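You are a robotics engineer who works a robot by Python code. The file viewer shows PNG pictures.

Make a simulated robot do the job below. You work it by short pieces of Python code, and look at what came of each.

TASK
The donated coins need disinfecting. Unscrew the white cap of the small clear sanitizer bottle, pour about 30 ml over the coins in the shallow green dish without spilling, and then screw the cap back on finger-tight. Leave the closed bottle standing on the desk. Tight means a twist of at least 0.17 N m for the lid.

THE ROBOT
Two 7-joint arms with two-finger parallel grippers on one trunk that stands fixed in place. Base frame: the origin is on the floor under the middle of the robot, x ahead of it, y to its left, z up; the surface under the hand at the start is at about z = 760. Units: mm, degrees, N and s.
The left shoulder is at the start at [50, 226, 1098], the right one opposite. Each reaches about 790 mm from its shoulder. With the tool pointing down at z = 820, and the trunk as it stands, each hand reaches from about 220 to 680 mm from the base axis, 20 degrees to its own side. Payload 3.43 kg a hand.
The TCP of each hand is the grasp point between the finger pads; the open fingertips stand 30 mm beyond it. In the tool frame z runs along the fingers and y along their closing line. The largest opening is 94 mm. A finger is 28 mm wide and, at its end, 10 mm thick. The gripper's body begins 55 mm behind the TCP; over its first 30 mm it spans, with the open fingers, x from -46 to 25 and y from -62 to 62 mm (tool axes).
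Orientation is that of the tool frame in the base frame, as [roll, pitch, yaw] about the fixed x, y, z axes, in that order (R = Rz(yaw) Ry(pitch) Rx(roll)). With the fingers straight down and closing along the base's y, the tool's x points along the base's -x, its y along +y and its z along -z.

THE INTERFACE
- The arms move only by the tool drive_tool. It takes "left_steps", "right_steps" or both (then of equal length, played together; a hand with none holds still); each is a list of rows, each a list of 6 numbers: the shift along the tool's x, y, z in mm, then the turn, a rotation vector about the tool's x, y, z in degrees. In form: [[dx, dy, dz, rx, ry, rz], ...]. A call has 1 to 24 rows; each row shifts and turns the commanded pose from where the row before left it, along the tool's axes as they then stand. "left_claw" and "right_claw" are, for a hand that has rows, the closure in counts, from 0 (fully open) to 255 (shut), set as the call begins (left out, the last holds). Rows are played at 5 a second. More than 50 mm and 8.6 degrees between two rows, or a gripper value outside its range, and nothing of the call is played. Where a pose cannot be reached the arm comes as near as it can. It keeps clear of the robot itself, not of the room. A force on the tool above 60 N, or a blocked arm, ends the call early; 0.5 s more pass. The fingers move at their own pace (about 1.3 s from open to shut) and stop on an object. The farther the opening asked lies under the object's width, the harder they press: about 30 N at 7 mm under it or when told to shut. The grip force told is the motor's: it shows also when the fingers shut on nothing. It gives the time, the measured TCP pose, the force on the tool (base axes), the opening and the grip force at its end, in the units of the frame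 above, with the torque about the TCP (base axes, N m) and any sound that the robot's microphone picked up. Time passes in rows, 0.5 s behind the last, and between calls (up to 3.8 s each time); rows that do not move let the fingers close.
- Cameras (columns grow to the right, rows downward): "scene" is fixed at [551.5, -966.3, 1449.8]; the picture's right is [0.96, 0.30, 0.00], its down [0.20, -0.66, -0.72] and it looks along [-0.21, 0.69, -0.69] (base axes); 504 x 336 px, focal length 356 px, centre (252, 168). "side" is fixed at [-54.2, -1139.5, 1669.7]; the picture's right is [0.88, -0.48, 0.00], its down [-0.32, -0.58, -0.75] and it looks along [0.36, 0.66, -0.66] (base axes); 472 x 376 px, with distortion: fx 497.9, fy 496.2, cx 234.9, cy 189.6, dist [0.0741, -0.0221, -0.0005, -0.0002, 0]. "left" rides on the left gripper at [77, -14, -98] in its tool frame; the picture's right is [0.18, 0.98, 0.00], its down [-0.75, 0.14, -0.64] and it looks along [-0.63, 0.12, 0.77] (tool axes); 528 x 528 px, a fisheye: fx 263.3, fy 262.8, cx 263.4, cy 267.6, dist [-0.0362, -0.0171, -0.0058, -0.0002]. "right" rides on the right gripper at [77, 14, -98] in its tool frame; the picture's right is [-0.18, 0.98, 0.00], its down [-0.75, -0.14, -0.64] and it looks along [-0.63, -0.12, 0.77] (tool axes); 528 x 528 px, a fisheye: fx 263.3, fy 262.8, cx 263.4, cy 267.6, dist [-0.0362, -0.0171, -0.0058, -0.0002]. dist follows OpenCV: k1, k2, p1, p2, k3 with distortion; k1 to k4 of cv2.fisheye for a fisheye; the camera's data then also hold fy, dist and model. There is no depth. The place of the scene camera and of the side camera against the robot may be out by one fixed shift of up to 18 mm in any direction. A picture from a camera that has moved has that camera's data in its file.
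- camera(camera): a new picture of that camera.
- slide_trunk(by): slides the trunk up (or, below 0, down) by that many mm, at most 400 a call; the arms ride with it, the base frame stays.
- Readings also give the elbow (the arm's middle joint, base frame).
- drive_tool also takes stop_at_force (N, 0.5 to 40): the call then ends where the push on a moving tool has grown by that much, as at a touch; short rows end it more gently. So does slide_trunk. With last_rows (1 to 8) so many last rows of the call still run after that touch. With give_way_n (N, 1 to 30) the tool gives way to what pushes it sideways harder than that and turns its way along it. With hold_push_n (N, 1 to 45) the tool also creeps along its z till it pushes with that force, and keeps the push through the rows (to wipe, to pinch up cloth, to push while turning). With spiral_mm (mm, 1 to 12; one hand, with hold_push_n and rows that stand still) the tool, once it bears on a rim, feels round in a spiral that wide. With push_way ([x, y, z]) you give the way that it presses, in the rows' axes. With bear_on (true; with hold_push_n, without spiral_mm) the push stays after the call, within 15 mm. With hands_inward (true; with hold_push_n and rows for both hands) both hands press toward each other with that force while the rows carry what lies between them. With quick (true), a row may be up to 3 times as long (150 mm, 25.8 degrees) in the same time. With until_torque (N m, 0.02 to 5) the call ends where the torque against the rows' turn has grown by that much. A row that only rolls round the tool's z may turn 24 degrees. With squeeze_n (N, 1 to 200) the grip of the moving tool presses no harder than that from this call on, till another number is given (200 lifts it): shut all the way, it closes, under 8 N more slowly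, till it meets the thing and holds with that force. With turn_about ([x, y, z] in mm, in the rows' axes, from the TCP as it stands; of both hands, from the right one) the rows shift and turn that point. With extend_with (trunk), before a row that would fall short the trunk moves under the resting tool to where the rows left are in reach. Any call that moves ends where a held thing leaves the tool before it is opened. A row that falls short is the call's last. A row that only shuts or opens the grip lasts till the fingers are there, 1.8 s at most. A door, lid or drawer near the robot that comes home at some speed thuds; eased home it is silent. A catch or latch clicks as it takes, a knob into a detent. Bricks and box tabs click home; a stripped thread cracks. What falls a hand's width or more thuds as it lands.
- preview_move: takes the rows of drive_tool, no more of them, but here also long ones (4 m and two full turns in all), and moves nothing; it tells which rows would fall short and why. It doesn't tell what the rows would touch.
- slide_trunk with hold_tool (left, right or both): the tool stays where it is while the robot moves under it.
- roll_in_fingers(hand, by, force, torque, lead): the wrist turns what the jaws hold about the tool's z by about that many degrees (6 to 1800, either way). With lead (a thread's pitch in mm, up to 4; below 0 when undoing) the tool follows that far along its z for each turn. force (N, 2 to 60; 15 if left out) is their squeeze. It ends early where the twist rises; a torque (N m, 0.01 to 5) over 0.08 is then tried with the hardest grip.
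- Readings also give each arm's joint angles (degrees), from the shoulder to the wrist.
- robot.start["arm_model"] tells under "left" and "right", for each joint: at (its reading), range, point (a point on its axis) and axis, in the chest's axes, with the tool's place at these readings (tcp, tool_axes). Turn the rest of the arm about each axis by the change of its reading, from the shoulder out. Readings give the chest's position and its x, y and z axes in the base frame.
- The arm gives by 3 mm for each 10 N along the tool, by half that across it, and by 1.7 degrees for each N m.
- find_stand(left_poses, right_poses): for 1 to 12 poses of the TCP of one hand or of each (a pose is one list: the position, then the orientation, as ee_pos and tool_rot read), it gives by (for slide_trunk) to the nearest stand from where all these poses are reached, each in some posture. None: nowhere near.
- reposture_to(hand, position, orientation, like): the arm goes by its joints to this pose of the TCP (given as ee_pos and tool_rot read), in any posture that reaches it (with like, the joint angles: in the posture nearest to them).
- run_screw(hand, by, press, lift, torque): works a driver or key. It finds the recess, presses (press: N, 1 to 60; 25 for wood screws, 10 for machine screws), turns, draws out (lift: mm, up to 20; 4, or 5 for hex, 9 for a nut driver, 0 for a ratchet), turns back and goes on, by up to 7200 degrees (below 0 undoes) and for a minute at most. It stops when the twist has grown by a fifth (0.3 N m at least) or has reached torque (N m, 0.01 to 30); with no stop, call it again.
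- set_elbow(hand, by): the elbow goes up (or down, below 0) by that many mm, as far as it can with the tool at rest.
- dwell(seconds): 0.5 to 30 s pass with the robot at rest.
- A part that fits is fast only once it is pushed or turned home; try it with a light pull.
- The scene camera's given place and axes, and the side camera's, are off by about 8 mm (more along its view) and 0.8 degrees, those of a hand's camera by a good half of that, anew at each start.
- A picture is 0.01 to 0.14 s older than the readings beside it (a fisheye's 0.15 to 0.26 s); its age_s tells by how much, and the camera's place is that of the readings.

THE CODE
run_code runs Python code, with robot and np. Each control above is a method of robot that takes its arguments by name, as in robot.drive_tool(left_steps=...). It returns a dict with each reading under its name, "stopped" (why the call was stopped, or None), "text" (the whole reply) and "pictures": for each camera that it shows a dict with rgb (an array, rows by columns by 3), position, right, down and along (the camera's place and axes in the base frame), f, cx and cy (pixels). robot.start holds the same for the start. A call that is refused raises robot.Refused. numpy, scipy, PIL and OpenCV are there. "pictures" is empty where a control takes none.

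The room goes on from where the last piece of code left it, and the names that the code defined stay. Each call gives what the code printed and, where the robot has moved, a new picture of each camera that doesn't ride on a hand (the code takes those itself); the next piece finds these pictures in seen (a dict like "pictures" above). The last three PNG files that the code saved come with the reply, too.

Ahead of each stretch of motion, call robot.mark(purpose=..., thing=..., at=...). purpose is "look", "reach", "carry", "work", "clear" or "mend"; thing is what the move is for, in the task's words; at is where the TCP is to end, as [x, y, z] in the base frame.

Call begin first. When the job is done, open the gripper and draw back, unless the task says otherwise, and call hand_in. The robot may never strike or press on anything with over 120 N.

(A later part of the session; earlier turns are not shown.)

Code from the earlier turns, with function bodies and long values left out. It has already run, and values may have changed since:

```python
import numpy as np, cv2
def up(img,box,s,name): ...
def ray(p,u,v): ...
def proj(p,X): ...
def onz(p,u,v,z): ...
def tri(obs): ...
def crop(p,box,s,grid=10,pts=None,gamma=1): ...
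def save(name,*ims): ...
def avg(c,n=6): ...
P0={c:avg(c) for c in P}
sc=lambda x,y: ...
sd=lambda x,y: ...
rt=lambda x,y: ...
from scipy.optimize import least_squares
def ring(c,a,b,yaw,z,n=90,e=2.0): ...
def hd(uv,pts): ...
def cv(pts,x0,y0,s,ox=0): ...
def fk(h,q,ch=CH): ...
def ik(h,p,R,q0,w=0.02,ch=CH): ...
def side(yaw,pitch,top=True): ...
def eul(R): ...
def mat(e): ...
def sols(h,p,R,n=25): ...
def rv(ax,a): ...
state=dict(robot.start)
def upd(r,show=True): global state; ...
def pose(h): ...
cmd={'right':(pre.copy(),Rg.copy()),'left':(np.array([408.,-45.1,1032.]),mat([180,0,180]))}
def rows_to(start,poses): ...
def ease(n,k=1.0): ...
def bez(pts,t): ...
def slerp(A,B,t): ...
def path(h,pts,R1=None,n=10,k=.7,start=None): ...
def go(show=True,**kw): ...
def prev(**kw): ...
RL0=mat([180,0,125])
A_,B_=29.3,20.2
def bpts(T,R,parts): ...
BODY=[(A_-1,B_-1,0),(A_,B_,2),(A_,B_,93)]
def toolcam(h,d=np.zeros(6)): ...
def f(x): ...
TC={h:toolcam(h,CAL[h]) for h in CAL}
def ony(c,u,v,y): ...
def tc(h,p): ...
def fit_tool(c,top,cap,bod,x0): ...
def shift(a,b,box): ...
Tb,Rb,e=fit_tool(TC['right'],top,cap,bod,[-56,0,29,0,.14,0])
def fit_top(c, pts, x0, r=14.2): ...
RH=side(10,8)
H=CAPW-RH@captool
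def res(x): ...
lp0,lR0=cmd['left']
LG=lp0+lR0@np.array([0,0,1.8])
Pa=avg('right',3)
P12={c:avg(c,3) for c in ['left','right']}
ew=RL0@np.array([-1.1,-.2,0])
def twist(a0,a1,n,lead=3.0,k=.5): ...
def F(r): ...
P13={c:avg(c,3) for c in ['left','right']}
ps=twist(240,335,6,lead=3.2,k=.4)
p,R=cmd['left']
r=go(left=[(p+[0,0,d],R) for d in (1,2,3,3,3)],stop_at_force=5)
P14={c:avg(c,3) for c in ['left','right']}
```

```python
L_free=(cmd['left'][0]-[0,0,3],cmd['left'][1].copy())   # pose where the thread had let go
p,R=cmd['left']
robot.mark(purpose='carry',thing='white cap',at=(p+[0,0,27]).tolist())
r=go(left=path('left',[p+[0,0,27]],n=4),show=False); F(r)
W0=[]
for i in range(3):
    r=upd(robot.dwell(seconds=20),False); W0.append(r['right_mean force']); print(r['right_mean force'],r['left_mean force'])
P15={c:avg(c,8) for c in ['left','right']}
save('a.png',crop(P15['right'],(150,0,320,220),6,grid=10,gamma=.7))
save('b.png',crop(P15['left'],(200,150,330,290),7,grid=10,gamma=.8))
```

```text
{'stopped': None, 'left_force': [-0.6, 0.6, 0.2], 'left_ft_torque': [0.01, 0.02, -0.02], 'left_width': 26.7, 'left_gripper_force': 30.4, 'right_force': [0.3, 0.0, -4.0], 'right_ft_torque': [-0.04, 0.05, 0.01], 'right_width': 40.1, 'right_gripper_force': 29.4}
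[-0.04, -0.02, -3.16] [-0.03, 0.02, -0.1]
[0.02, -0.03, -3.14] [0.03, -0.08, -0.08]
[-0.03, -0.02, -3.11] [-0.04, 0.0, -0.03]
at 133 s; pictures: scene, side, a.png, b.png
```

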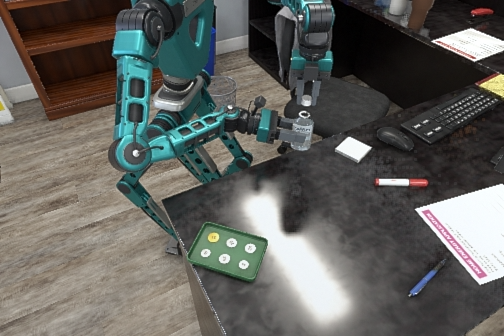

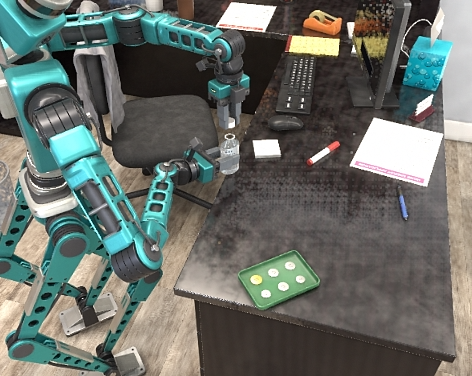

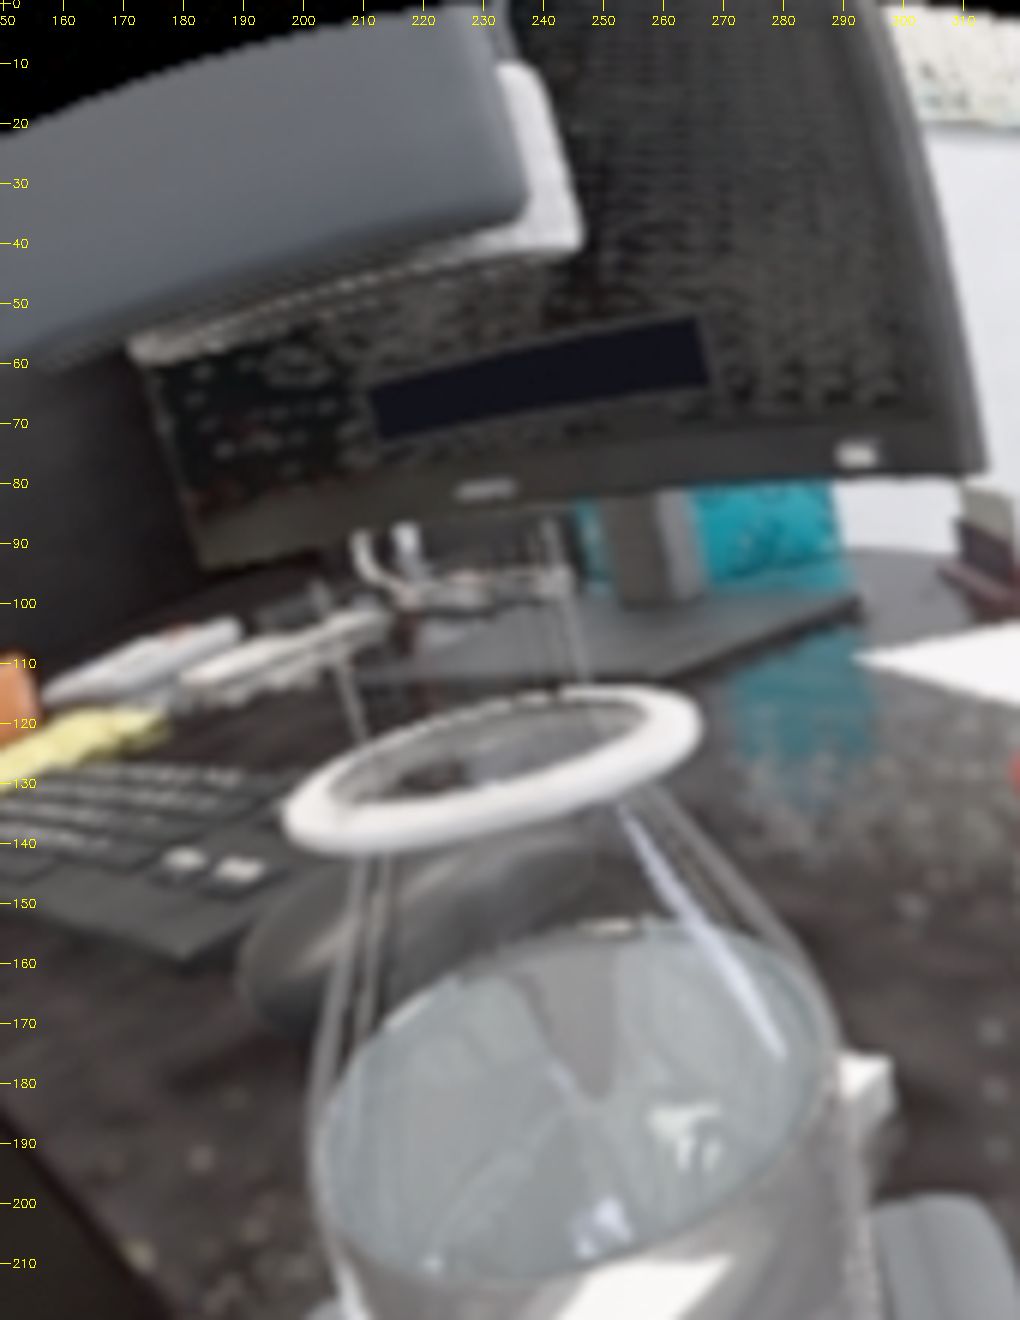

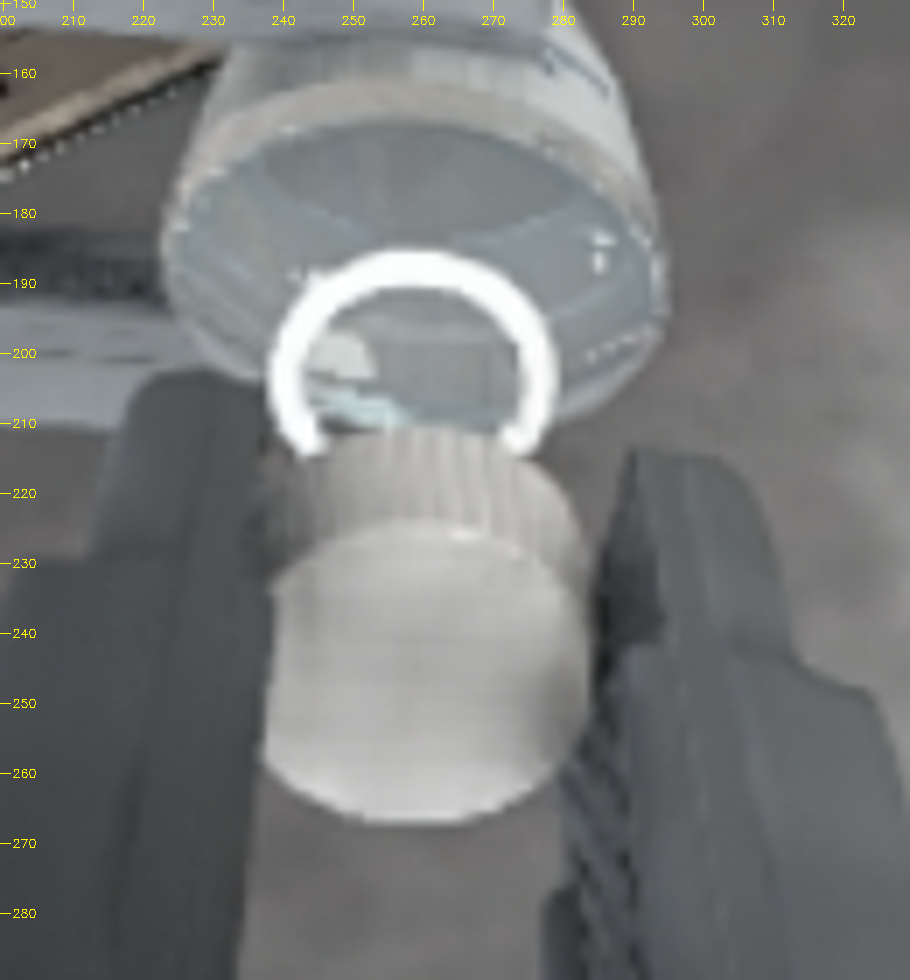

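```python
p=P15['right']
lq=cv([(328,1140),(345,1075),(400,1015),(500,955),(620,922),(730,935),(805,985),(828,1050),(790,1135),(700,1215),(580,1270),(470,1278),(380,1250),(338,1195)],150,0,6)
def res(x): return hd(proj(TC['right'],ring(x[3:5],x[0],x[1],x[5],x[2])@Rb.T+Tb),lq)
s=least_squares(lambda x:np.r_[res(x),x[3]*2,x[4]*.5,x[5]*.2],[28,19,91,0,0,0]);print('liquid',s.x,np.std(s.fun))
parts=[(A_,B_,93),(12,8.3,116),(12,8.3,134),(14.5,14.5,117.5),(s.x[0],s.x[1],s.x[2])]
save('a.png',crop(p,(180,60,310,220),8,grid=10,gamma=.7,pts=proj(TC['right'],bpts(Tb,Rb,parts))))
def interior(a,b,an,bn,z0,zs,zn,zl,h=.6):
    X,Y,Z=np.meshgrid(np.arange(-30,30,h)+h/2,np.arange(-30,30,h)+h/2,np.arange(z0,zl,h)+h/2,indexing='ij')
    t=np.clip((Z-zs)/(zn-zs),0,1); m=(X/(a+(an-a)*t))**2+(Y/(b+(bn-b)*t))**2<=1
    return np.stack([X[m],Y[m],Z[m]],1),h**3/1000,(an,bn,zl)
def held(M,th):
    Q,dv,(an,bn,zl)=M; t=np.radians(th)
    return (Q[:,2]*np.cos(t)-Q[:,1]*np.sin(t)<zl*np.cos(t)-bn*np.sin(t)).sum()*dv
for nm,M in (('oval',interior(28,19,10.7,7.2,3,93,116,134)),('round big',interior(28,28,10.7,10.7,3,93,116,134)),('round eq',interior(23,23,8.8,8.8,3,93,116,134))):
    V0=(M[0][:,2]<s.x[2]).sum()*M[1]
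    print(nm,round(V0),round(len(M[0])*M[1]),[(th,round(V0-held(M,th))) for th in (45,50,55,60,62,64,66,68,70,72,74,76,78,80)])
```

```text
liquid [25.7 18.5 92.5  0.  -0.3  2.1] 0.39170594525929997
oval 150 175 [(45, -23), (50, -23), (55, -22), (60, -21), (62, -19), (64, -18), (66, -16), (68, -13), (70, -10), (72, -6), (74, -1), (76, 6), (78, 16), (80, 28)]
round big 220 257 [(45, -33), (50, -30), (55, -25), (60, -18), (62, -14), (64, -10), (66, -4), (68, 2), (70, 10), (72, 20), (74, 32), (76, 46), (78, 61), (80, 77)]
round eq 148 173 [(45, -23), (50, -22), (55, -21), (60, -17), (62, -15), (64, -13), (66, -10), (68, -7), (70, -3), (72, 3), (74, 9), (76, 18), (78, 28), (80, 41)]
at 133 s; pictures: a.png
```

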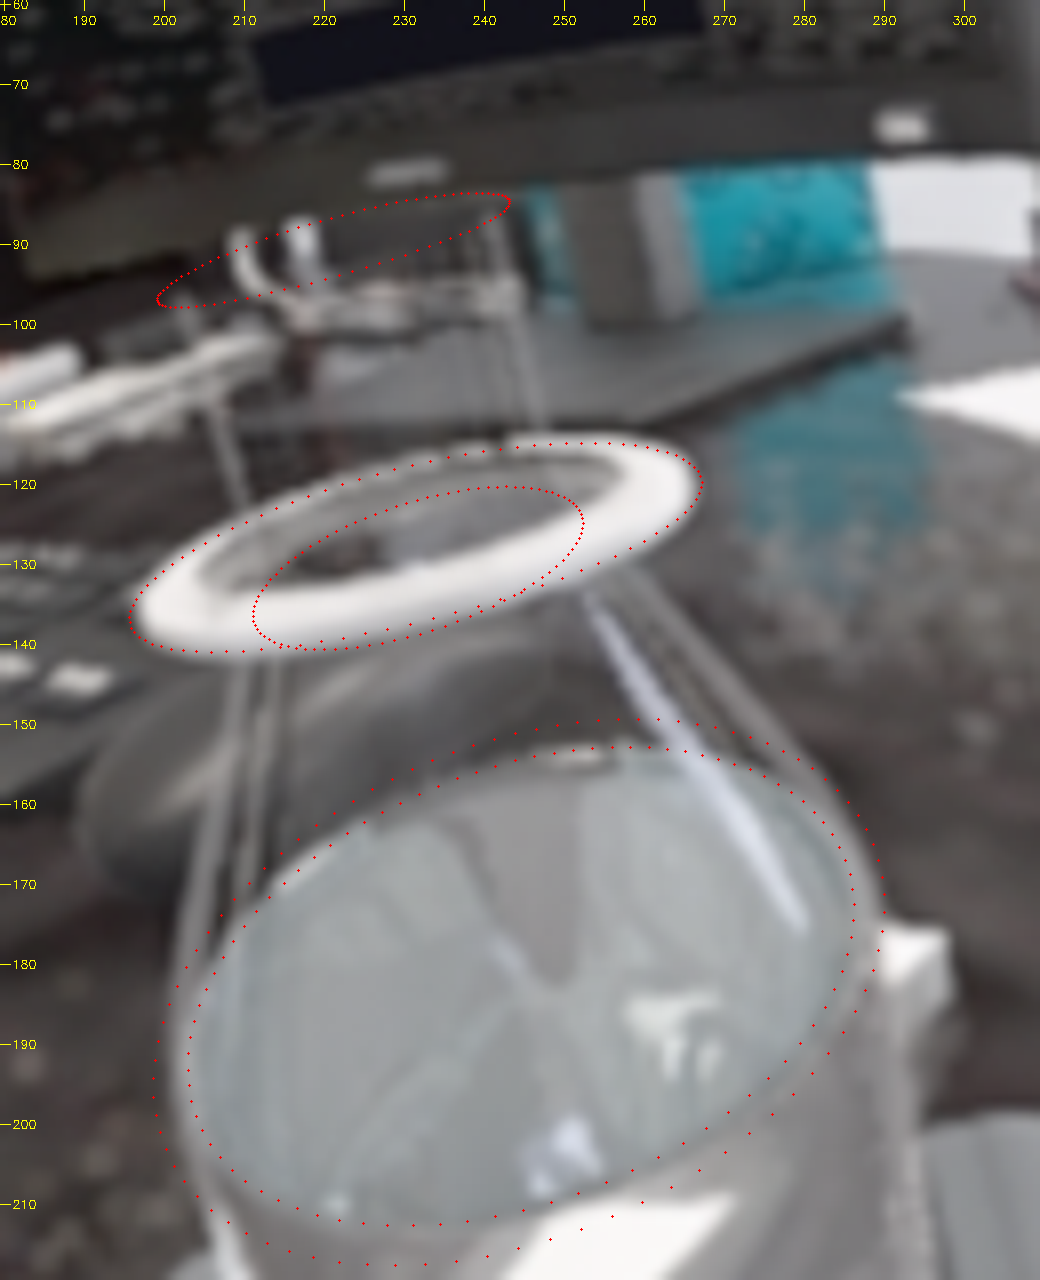

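```python
ax=np.array([np.cos(np.radians(8.3)),0,-np.sin(np.radians(8.3))]); mj=np.array([-ax[2],0,ax[0]])
RbT=np.stack([mj,np.cross(ax,mj),ax],1)       # bottle frame in the tool
MOUTH=np.array([78.6,.3,7.5]); BASE=MOUTH-134*ax
def pp(mouth,psi,th,rho):
    a=[np.cos(np.radians(psi)),np.sin(np.radians(psi)),0]
    R=rv(a,th)@rv([0,0,1],psi-rho)@RbT.T
    return np.array(mouth,float)-R@MOUTH,R
grip_pts=np.array([[x,y,z] for x in(-25,25) for y in(-62,62) for z in(-55,-100)]+[[-46,y,z] for y in(-25,25) for z in(-55,-100)]+[[x,y,z] for x in(-14,14) for y,z in((32,30),(-32,30),(40,6),(-40,6))]+[[100,y,-98] for y in(-8,36)],float)
bot_pts=bpts(BASE,RbT,BODY)
def low(ps): return round((grip_pts@ps[1].T+ps[0])[:,2].min()),round((bot_pts@ps[1].T+ps[0])[:,2].min())
m0=H+RH@MOUTH; print(m0, np.abs(pp(m0,10,0,0)[1]-RH).max())
PSI,RHO=-72,18
M55=np.array([402,-550,882.])
def carry(t):
    m=bez([m0,m0+[5,-120,0],[420,-470,925],M55],t)
    return pp(m,10+(PSI-10)*t,55*np.clip((t-.35)/.65,0,1)**1.5,RHO*t)
ps=[carry(t) for t in ease(22,.6)]
q=np.array(state['right_joint angles'])
for p_ in ps[1::3]+[ps[-1]]:
    q,e=ik('right',*p_,q); print(p_[0],low(p_),q,round(e,1),fk('right',q)[2][3])
rows=np.array(rows_to(cmd['right'],ps)); print('max step',np.linalg.norm(rows[:,:3],axis=1).max(),np.linalg.norm(rows[:,3:],axis=1).max())
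for th,z in((65,864),(70,855),(74,848),(78,842),(82,836)):
    p_=pp([395,-550,z],PSI,th,RHO); q,e=ik('right',*p_,q); print(th,p_[0],low(p_),q,round(e,1))
def held2(M,th,rho):
    Q,dv,(an,bn,zl)=M; t=np.radians(th); c,s_=np.cos(np.radians(rho)),np.sin(np.radians(rho))
    return (Q[:,2]*np.cos(t)-(Q[:,1]*c+Q[:,0]*s_)*np.sin(t)<zl*np.cos(t)-np.hypot(bn*c,an*s_)*np.sin(t)).sum()*dv
MO=interior(27,18.7,10.7,7.2,3,92,116,134); V0=(MO[0][:,2]<92.5).sum()*MO[1]
print(V0,[(th,round(V0-held2(MO,th,RHO))) for th in range(68,84)])
prev(right=ps)
```

```text
[ 461.9 -165.9  908.8] 0.005183100040907773
[ 443.5 -185.9  832.2] (795, 775) [  7.3  48.6 -50.7 124.  -46.7 -52.7 -93.1] 0.0 [  89.6 -443.4  889. ]
[ 441.7 -229.2  833.1] (796, 776) [  4.5  48.2 -47.3 124.4 -47.4 -62.7 -92.3] 0.0 [  80.3 -442.2  886.2]
[ 435.8 -290.3  834.6] (797, 777) [  1.8  47.8 -42.1 123.7 -46.9 -74.3 -91.1] 0.0 [  71.6 -441.7  884.6]
[ 430.6 -353.7  835.6] (797, 776) [  0.3  45.5 -34.4 120.7 -44.3 -84.1 -85.8] 0.0 [  67.8 -434.4  877.2]
[ 434.1 -410.8  836.8] (798, 775) [  1.8  40.7 -24.9 115.  -40.7 -89.8 -76.4] 0.0 [  75.6 -417.2  862.8]
[ 444.6 -460.3  839.2] (800, 778) [  6.2  35.5 -16.1 107.2 -38.2 -91.7 -65.5] 0.0 [  96.  -397.6  851. ]
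[ 455.2 -497.5  841.8] (799, 785) [ 10.9  31.9  -9.7  99.9 -37.5 -91.3 -55.1] 0.0 [ 118.5 -383.1  846.6]
[ 459.6 -512.6  843. ] (800, 789) [ 13.1  30.5  -7.1  96.7 -37.5 -90.6 -50. ] 0.0 [ 128.8 -377.6  846.2]
max step 22.348716912724008 7.468906377204907
65 [ 458.1 -510.8  837.1] (793, 789) [ 10.1  29.2  -4.4  98.7 -37.7 -86.3 -41.5] 0.0
70 [ 460.  -510.2  834.5] (790, 790) [  9.2  28.4  -3.3  99.  -37.9 -83.9 -37.2] 0.0
74 [ 461.2 -509.8  832.7] (789, 791) [  8.4  27.8  -2.4  99.3 -38.1 -81.9 -33.7] 0.0
78 [ 462.1 -509.5  832. ] (788, 794) [  7.6  27.3  -1.5  99.8 -38.3 -80.  -30.4] 0.0
82 [ 462.5 -509.4  831.4] (788, 797) [  6.7  26.7  -0.5 100.2 -38.6 -78.  -26.9] 0.0
141.99062399999997 [(68, -11), (69, -9), (70, -8), (71, -6), (72, -4), (73, -1), (74, 2), (75, 5), (76, 8), (77, 13), (78, 18), (79, 23), (80, 30), (81, 37), (82, 44), (83, 51)]
every row is in reach
at 133 s; pictures: scene, side
```

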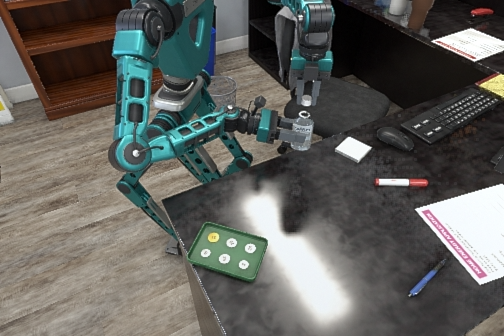

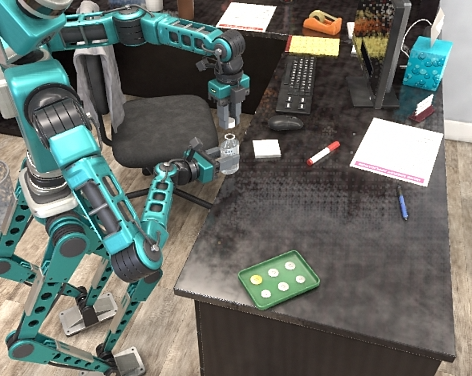

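```python
M55=np.array([402,-550,886.])
def carry(t):
    m=bez([m0,m0+[5,-120,5],[420,-470,965],M55],t)
    return pp(m,10+(PSI-10)*t,55*np.clip((t-.35)/.65,0,1)**1.5,RHO*t)
ps=[carry(t) for t in ease(22,.7)]
print([low(p_)[1] for p_ in ps])
rows=np.array(rows_to(cmd['right'],ps)); print('max step',np.linalg.norm(rows[:,:3],axis=1).max(),np.linalg.norm(rows[:,3:],axis=1).max())
robot.mark(purpose='carry',thing='sanitizer bottle',at=ps[-1][0].tolist())
r=go(right=ps)
W1=[]
for i in range(2):
    r=upd(robot.dwell(seconds=20),False); W1.append(r['right_mean force']); print(r['right_mean force'])
P16={c:avg(c,5) for c in ['right','scene','side']}
save('a.png',crop(P16['right'],(0,0,528,528),2,grid=50))
save('b.png',crop(P16['scene'],(175,160,335,300),5,grid=20),crop(P16['side'],(225,185,375,325),5,grid=20))
```

```text
[775, 776, 777, 778, 780, 782, 785, 788, 791, 792, 794, 794, 795, 795, 795, 795, 795, 794, 794, 793, 793, 793]
max step 23.426779746712256 7.746532283038312
clock: 137.8
left_ee_pos: [464.8, -164.9, 959.0]
left_tool_rot: [180.0, -0.1, 100.1]
left_force: [-0.7, 0.6, 0.3]
left_ft_torque: [0.01, 0.0, -0.02]
left_width: 26.7
left_gripper_force: 29.7
left_joint angles: [96.3, -21.9, -88.8, 43.1, -85.2, 93.5, 165.1]
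left_elbow: [322.3, 94.0, 1126.5]
right_ee_pos: [458.4, -512.9, 846.3]
right_tool_rot: [-113.0, -31.9, -152.9]
right_force: [0.4, 0.5, -2.7]
right_ft_torque: [0.03, 0.01, 0.02]
right_width: 40.1
right_gripper_force: 30.0
right_joint angles: [13.3, 30.8, -7.1, 97.0, -37.3, -91.0, -50.0]
right_elbow: [133.9, -380.8, 847.1]
right joints allow a turn about the tool's z of: [250.0, -160.0]
trunk travel left (down, up): [-125.0, 142.0]
chest position: [0.4, -0.3, 1098.1]
chest axes: [[1.0, 0.0, -0.0003], [0.0, 1.0, 0.0003], [0.0003, -0.0003, 1.0]]
[0.0, 0.03, -3.13]
[0.05, -0.04, -3.17]
at 178 s; pictures: scene, side, a.png, b.png
```

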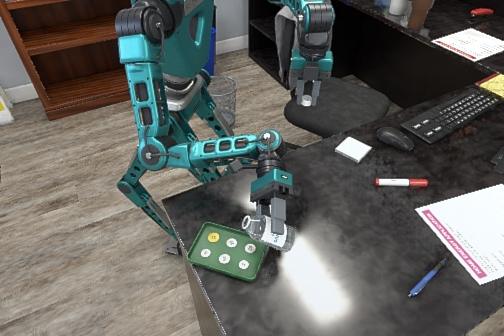

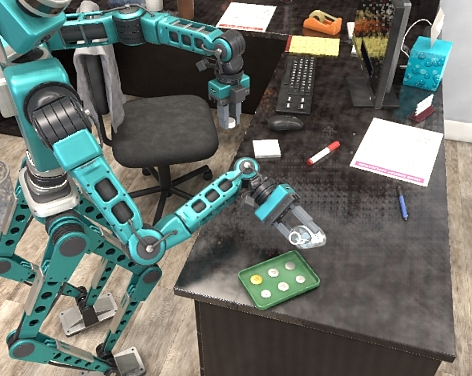

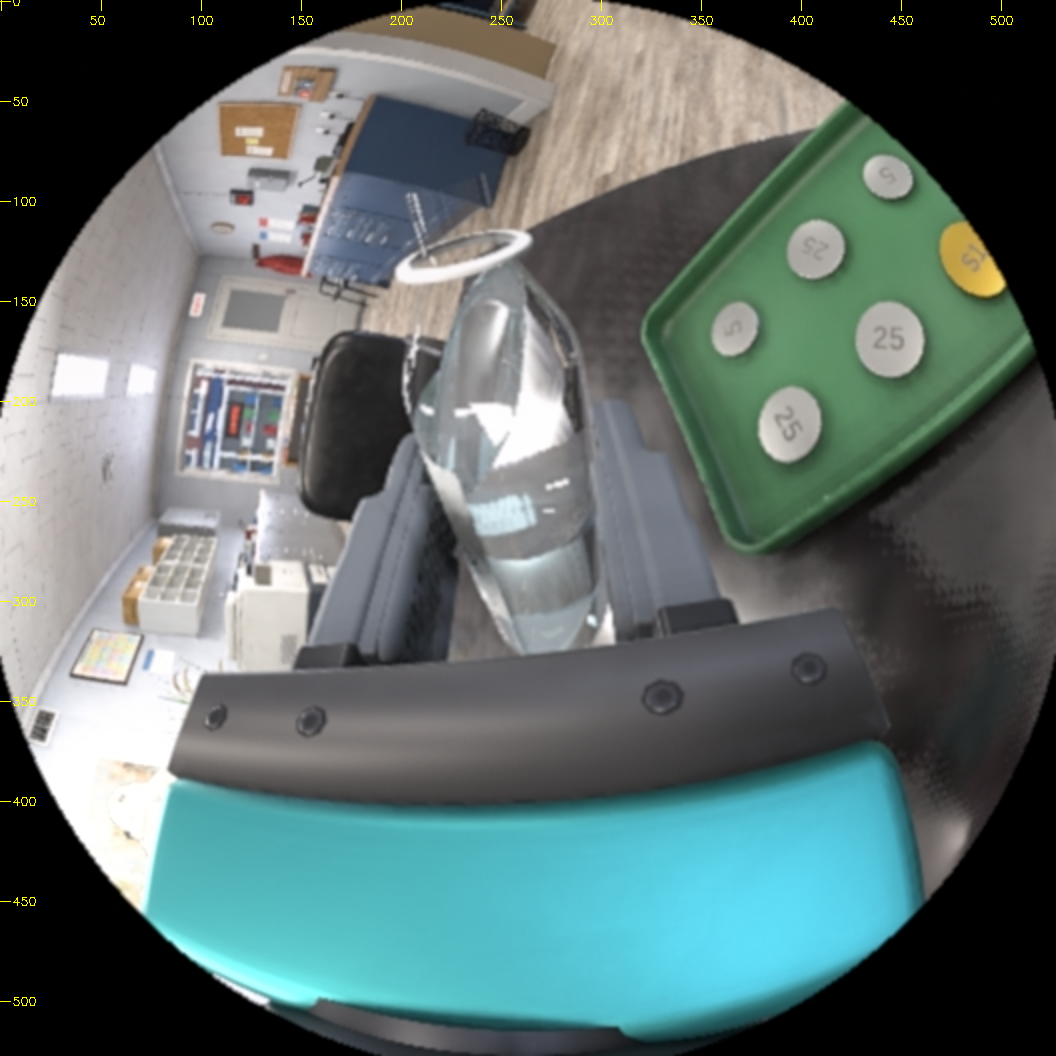

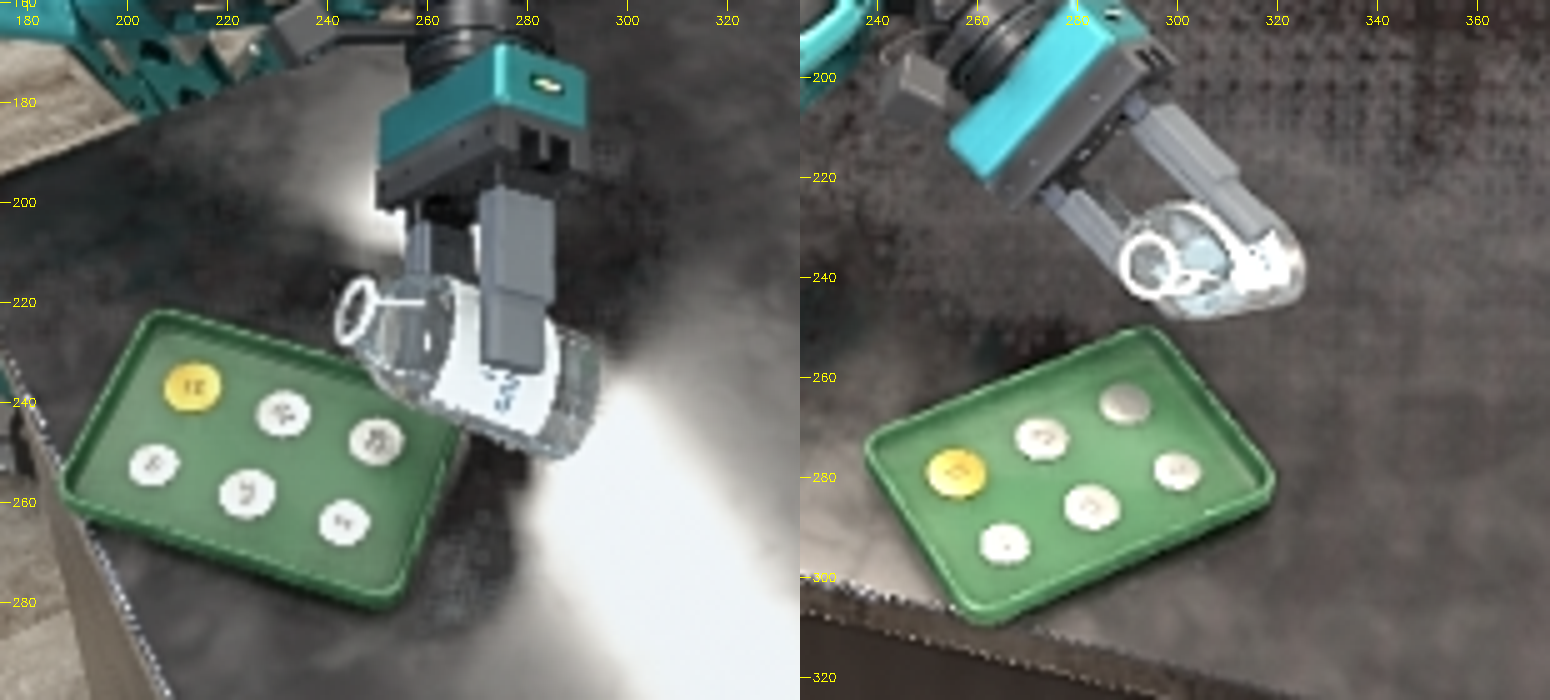

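```python
def wcam(h,pz=None):
    p,R=pz or pose(h); c=dict(TC[h]); c['position']=p+R@c['position']
    for k in('right','down','along'): c[k]=R@c[k]
    return c
c=wcam('right')
cs=np.array([onz(c,u/2-.25,v/2-.25,765) for u,v in[(888,177),(816,249),(735,329),(977,259),(890,339),(790,424)]]); print(cs,cs.mean(0))
print([onz(c,u/2,v/2,776) for u,v in[(643,335),(745,553)]])
print('bottle shift',shift(P15['right'],P16['right'],(192,110,272,145)))
DC=cs.mean(0)
def lip(th,x): return np.array([x,DC[1]+4,np.interp(th,[55,65,70,74,78,82,90],[886,863,853,846,840,834,826])])
th_now,x_now=55,402.
def tilt_to(th,x,n,k=.6):
    global th_now,x_now
    out=[pp(lip(th_now+(th-th_now)*t,x_now+(x-x_now)*t),PSI,th_now+(th-th_now)*t,RHO) for t in ease(n,k)]
    th_now,x_now=th,x; return out
assert abs(DC[0]-374)<8 and abs(DC[1]+556)<8
ps=tilt_to(66,398,5,.3)+tilt_to(74,394,8,.3); print([low(p_) for p_ in ps[::3]])
robot.mark(purpose='work',thing='sanitizer over the coins',at=ps[-1][0].tolist())
r=go(right=ps,show=False); F(r)
Q1={c:robot.camera(camera=c)['pictures'][c] for c in['right','scene']}
r=upd(robot.dwell(seconds=3),False); print(r['right_mean force'])
Q2={c:robot.camera(camera=c)['pictures'][c] for c in['right','scene']}
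r=upd(robot.dwell(seconds=10),False); print(r['right_mean force'])
save('a.png',crop(Q1['right'],(170,20,528,300),2,grid=50),crop(Q2['right'],(170,20,528,300),2,grid=50))
save('b.png',crop(Q1['scene'],(175,180,315,300),5,grid=20),crop(Q2['scene'],(175,180,315,300),5,grid=20))
```

```text
[[ 327.7 -576.2  765. ]
 [ 372.6 -577.7  765. ]
 [ 418.  -579.5  765. ]
 [ 328.5 -531.2  765. ]
 [ 374.3 -533.5  765. ]
 [ 419.5 -535.2  765. ]] [ 373.4 -555.6  765. ]
[array([ 448.5, -602.6,  776. ]), array([ 448.4, -504.3,  776. ])]
bottle shift (0.806, [-1.2400000095367432, 0.09000000357627869])
[(801, 792), (793, 788), (790, 788), (788, 788), (787, 789)]
{'stopped': None, 'left_force': [0.3, -0.4, -0.8], 'left_ft_torque': [0.01, 0.0, 0.0], 'left_width': 26.7, 'left_gripper_force': 30.2, 'right_force': [-0.1, -0.3, -2.7], 'right_ft_torque': [0.04, 0.04, -0.02], 'right_width': 40.1, 'right_gripper_force': 30.2}
[-0.01, 0.11, -3.1]
[0.01, 0.07, -3.15]
at 194 s; pictures: scene, side, a.png, b.png
```

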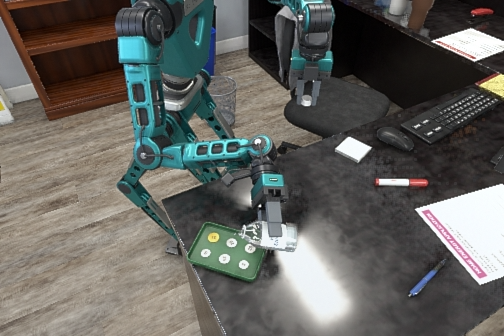

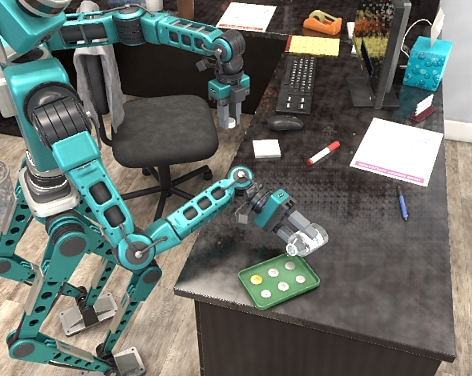

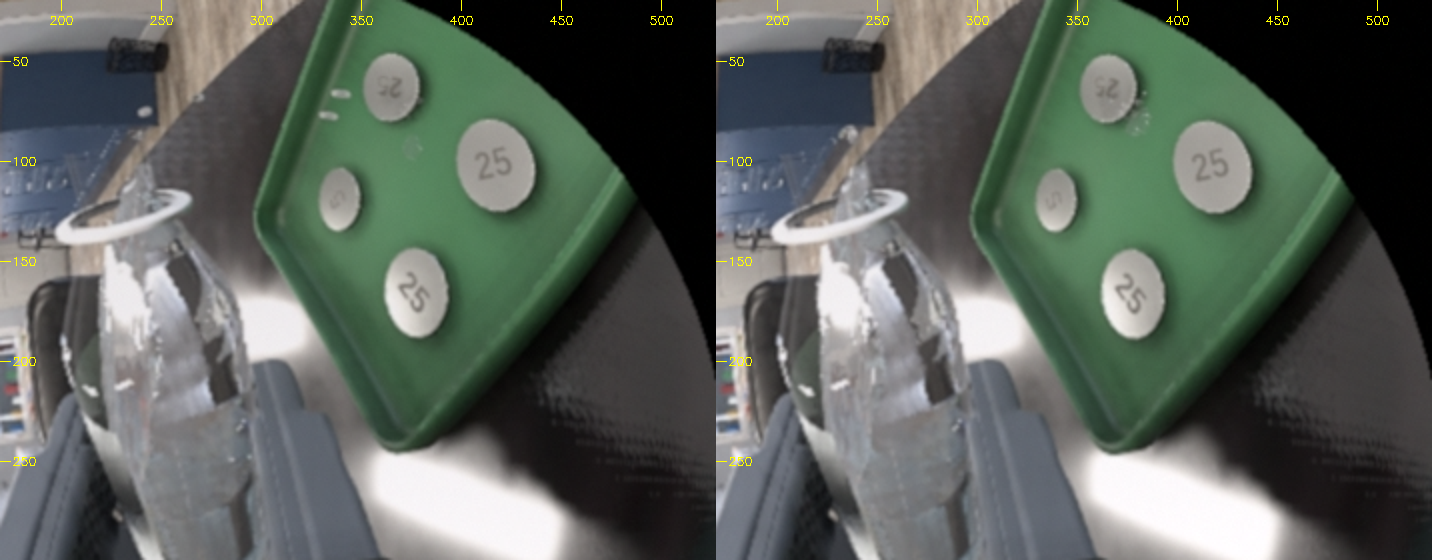

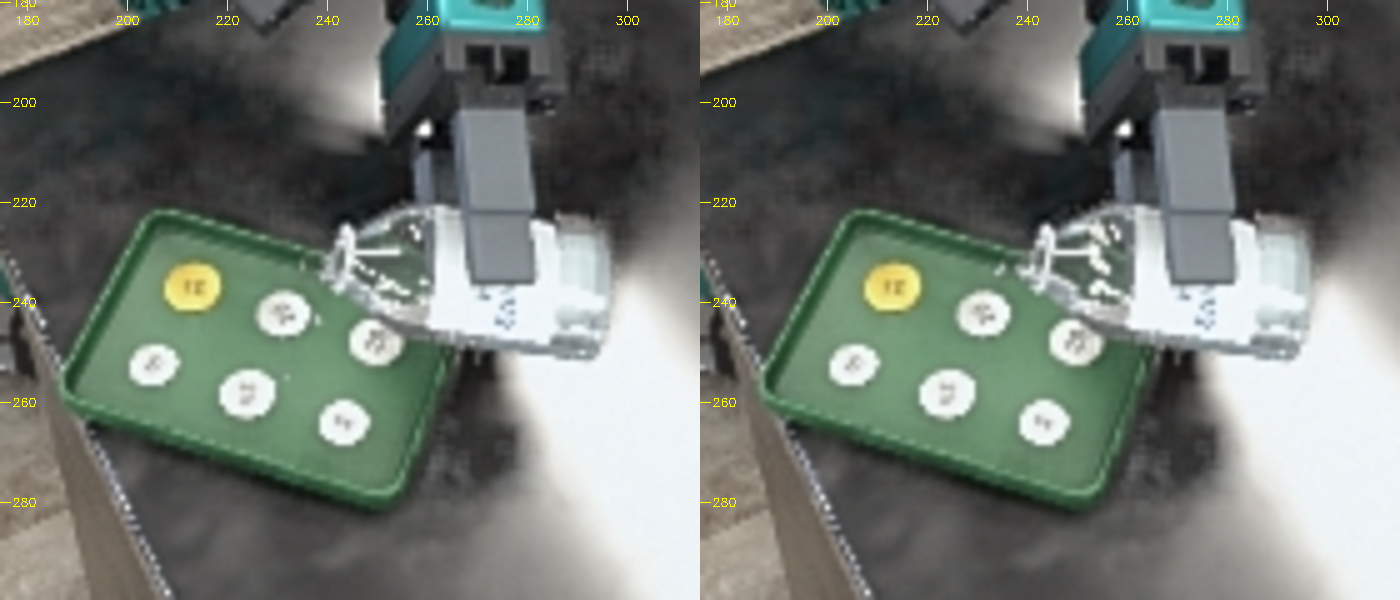

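```python
ps=tilt_to(79,384,6,.5)
r=go(right=ps,show=False); t79=r['clock']
Q1={c:robot.camera(camera=c)['pictures'][c] for c in['right','scene']}
r=upd(robot.dwell(seconds=3),False); print(r['clock']-t79,r['right_mean force'])
Q2={c:robot.camera(camera=c)['pictures'][c] for c in['right','scene']}
r=upd(robot.dwell(seconds=6),False); print(r['clock']-t79,r['right_mean force'])
Q3={c:robot.camera(camera=c)['pictures'][c] for c in['right','scene']}
r=upd(robot.dwell(seconds=15),False); print(r['clock']-t79,r['right_mean force'])
Q4={c:robot.camera(camera=c)['pictures'][c] for c in['right','scene']}
save('a.png',crop(Q1['right'],(170,10,528,300),2,grid=50),crop(Q2['right'],(170,10,528,300),2,grid=50))
save('b.png',crop(Q3['right'],(170,10,528,300),2,grid=50),crop(Q4['right'],(170,10,528,300),2,grid=50))
save('c.png',crop(Q1['scene'],(175,180,315,300),5,grid=20),crop(Q4['scene'],(175,180,315,300),5,grid=20))
```

```text
3.5 [-0.07, 0.05, -3.04]
9.699999999999989 [-0.02, 0.07, -2.97]
24.69999999999999 [0.03, -0.03, -2.93]
at 221 s; pictures: scene, side, a.png, b.png, c.png
```

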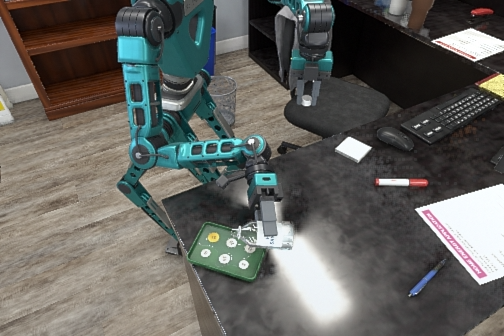

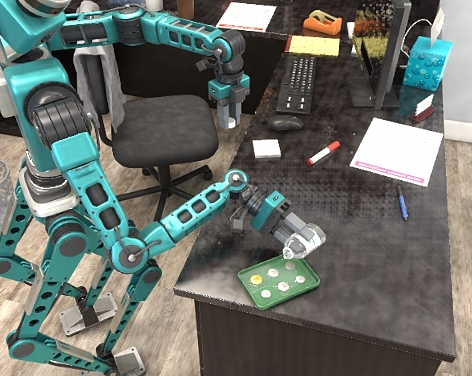

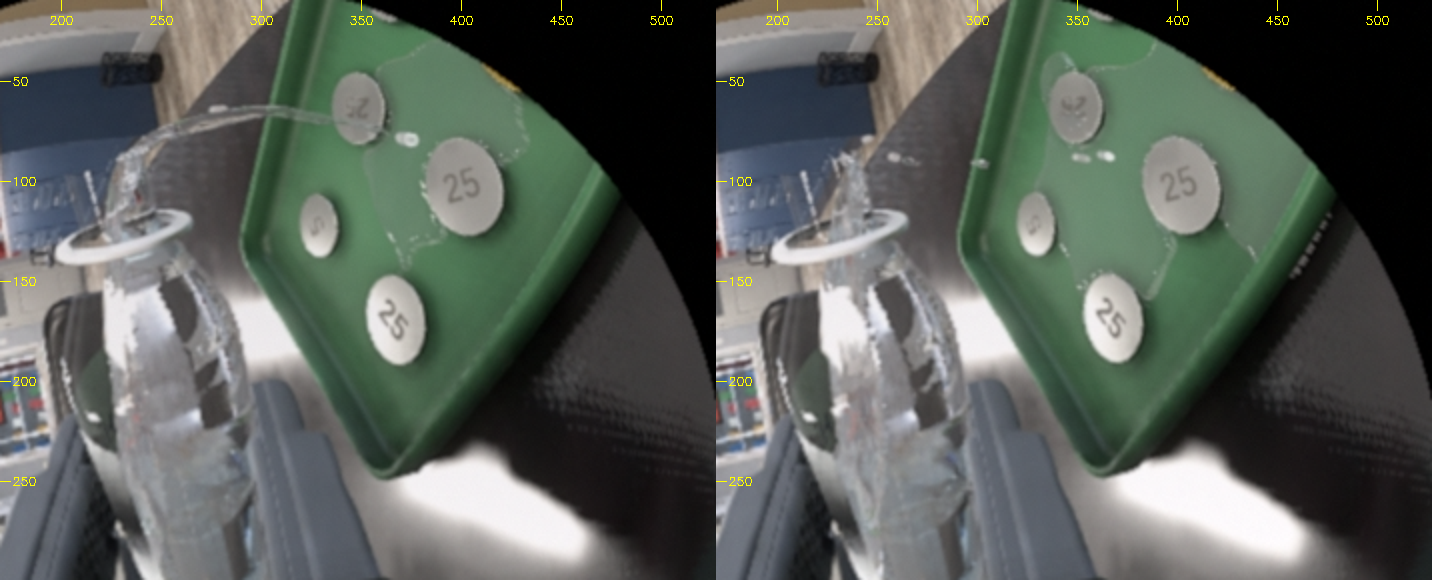

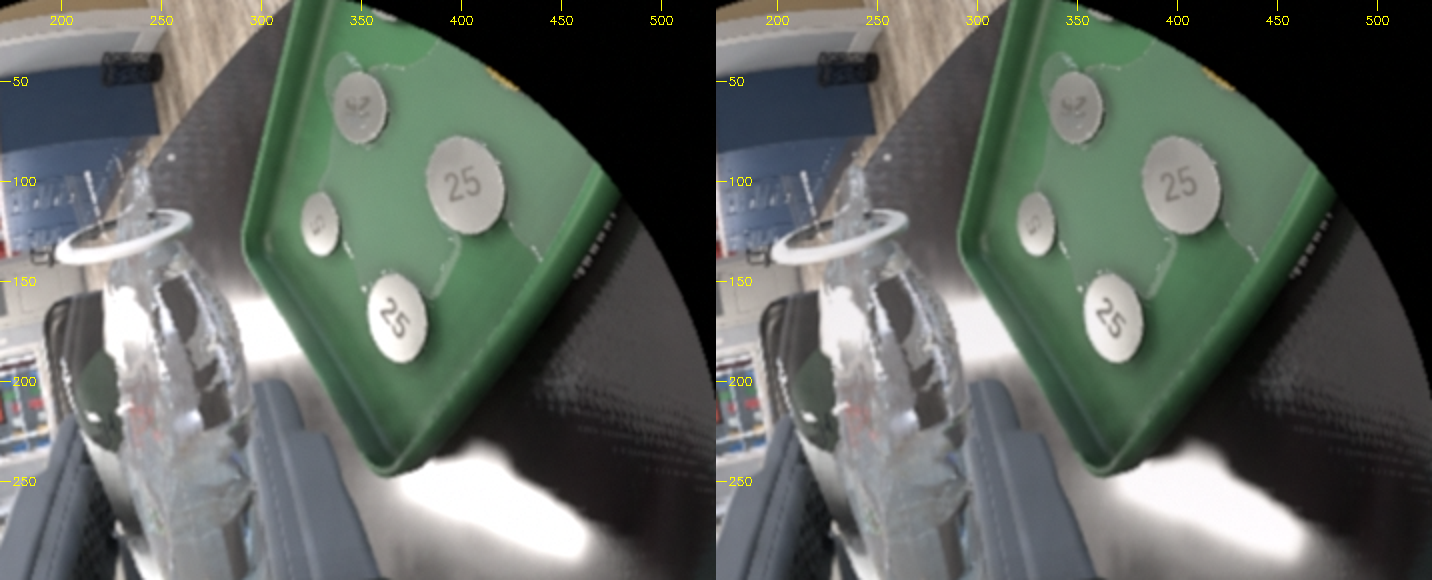

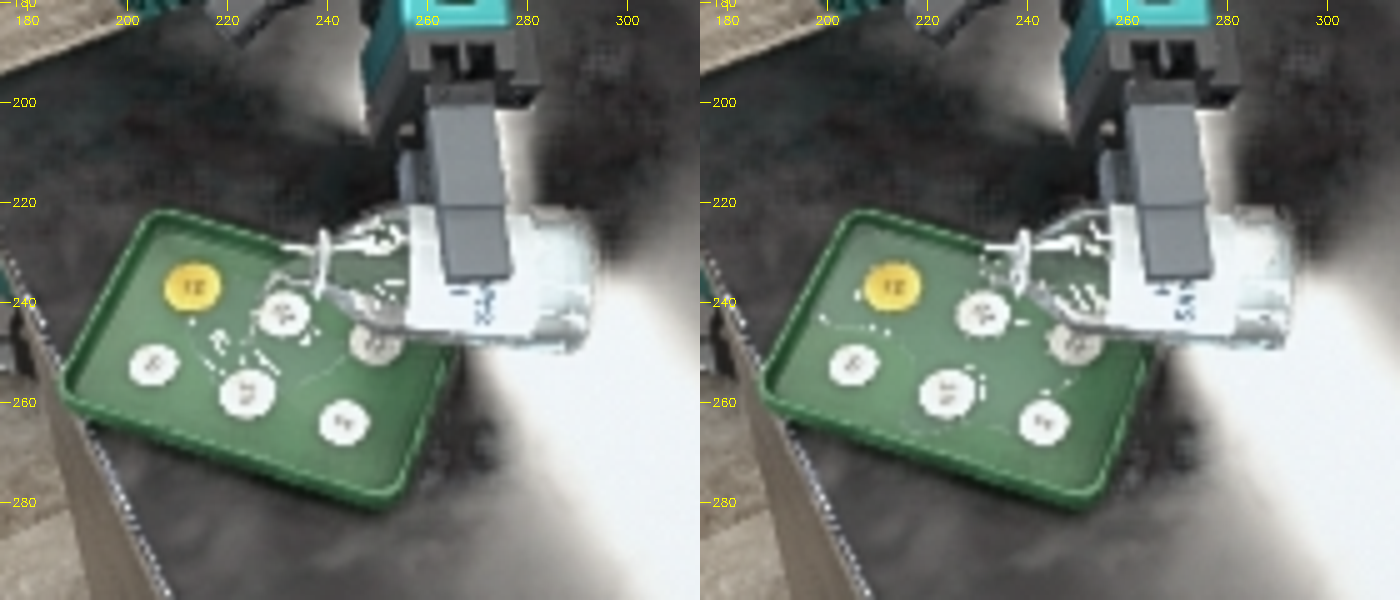

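```python
W2=[]
for i in range(2):
    r=upd(robot.dwell(seconds=30),False); W2.append(r['right_mean force']); print(r['right_mean force'])
Q5={c:avg(c,8) for c in['right','scene','side']}
save('a.png',crop(Q1['right'],(410,70,510,180),8,grid=10,gamma=.7),crop(Q5['right'],(410,70,510,180),8,grid=10,gamma=.7))
save('b.png',crop(P16['side'],(230,235,330,320),8,grid=20),crop(Q5['side'],(230,235,330,320),8,grid=20))
save('c.png',crop(P0['scene'],(180,205,280,290),8,grid=20),crop(Q5['scene'],(180,205,280,290),8,grid=20))
c=wcam('right'); print([onz(c,u,v,761) for u,v in[(458,146),(476,117)]],[onz(c,u,v,764) for u,v in[(441,140),(467,93)]])
```

```text
[0.02, -0.01, -3.04]
[-0.03, 0.02, -2.98]
[array([ 375.4, -500.9,  761. ]), array([ 357.5, -500. ,  761. ])] [array([ 378.7, -507.4,  764. ]), array([ 350.4, -506.2,  764. ])]
at 281 s; pictures: scene, side, a.png, b.png, c.png
```

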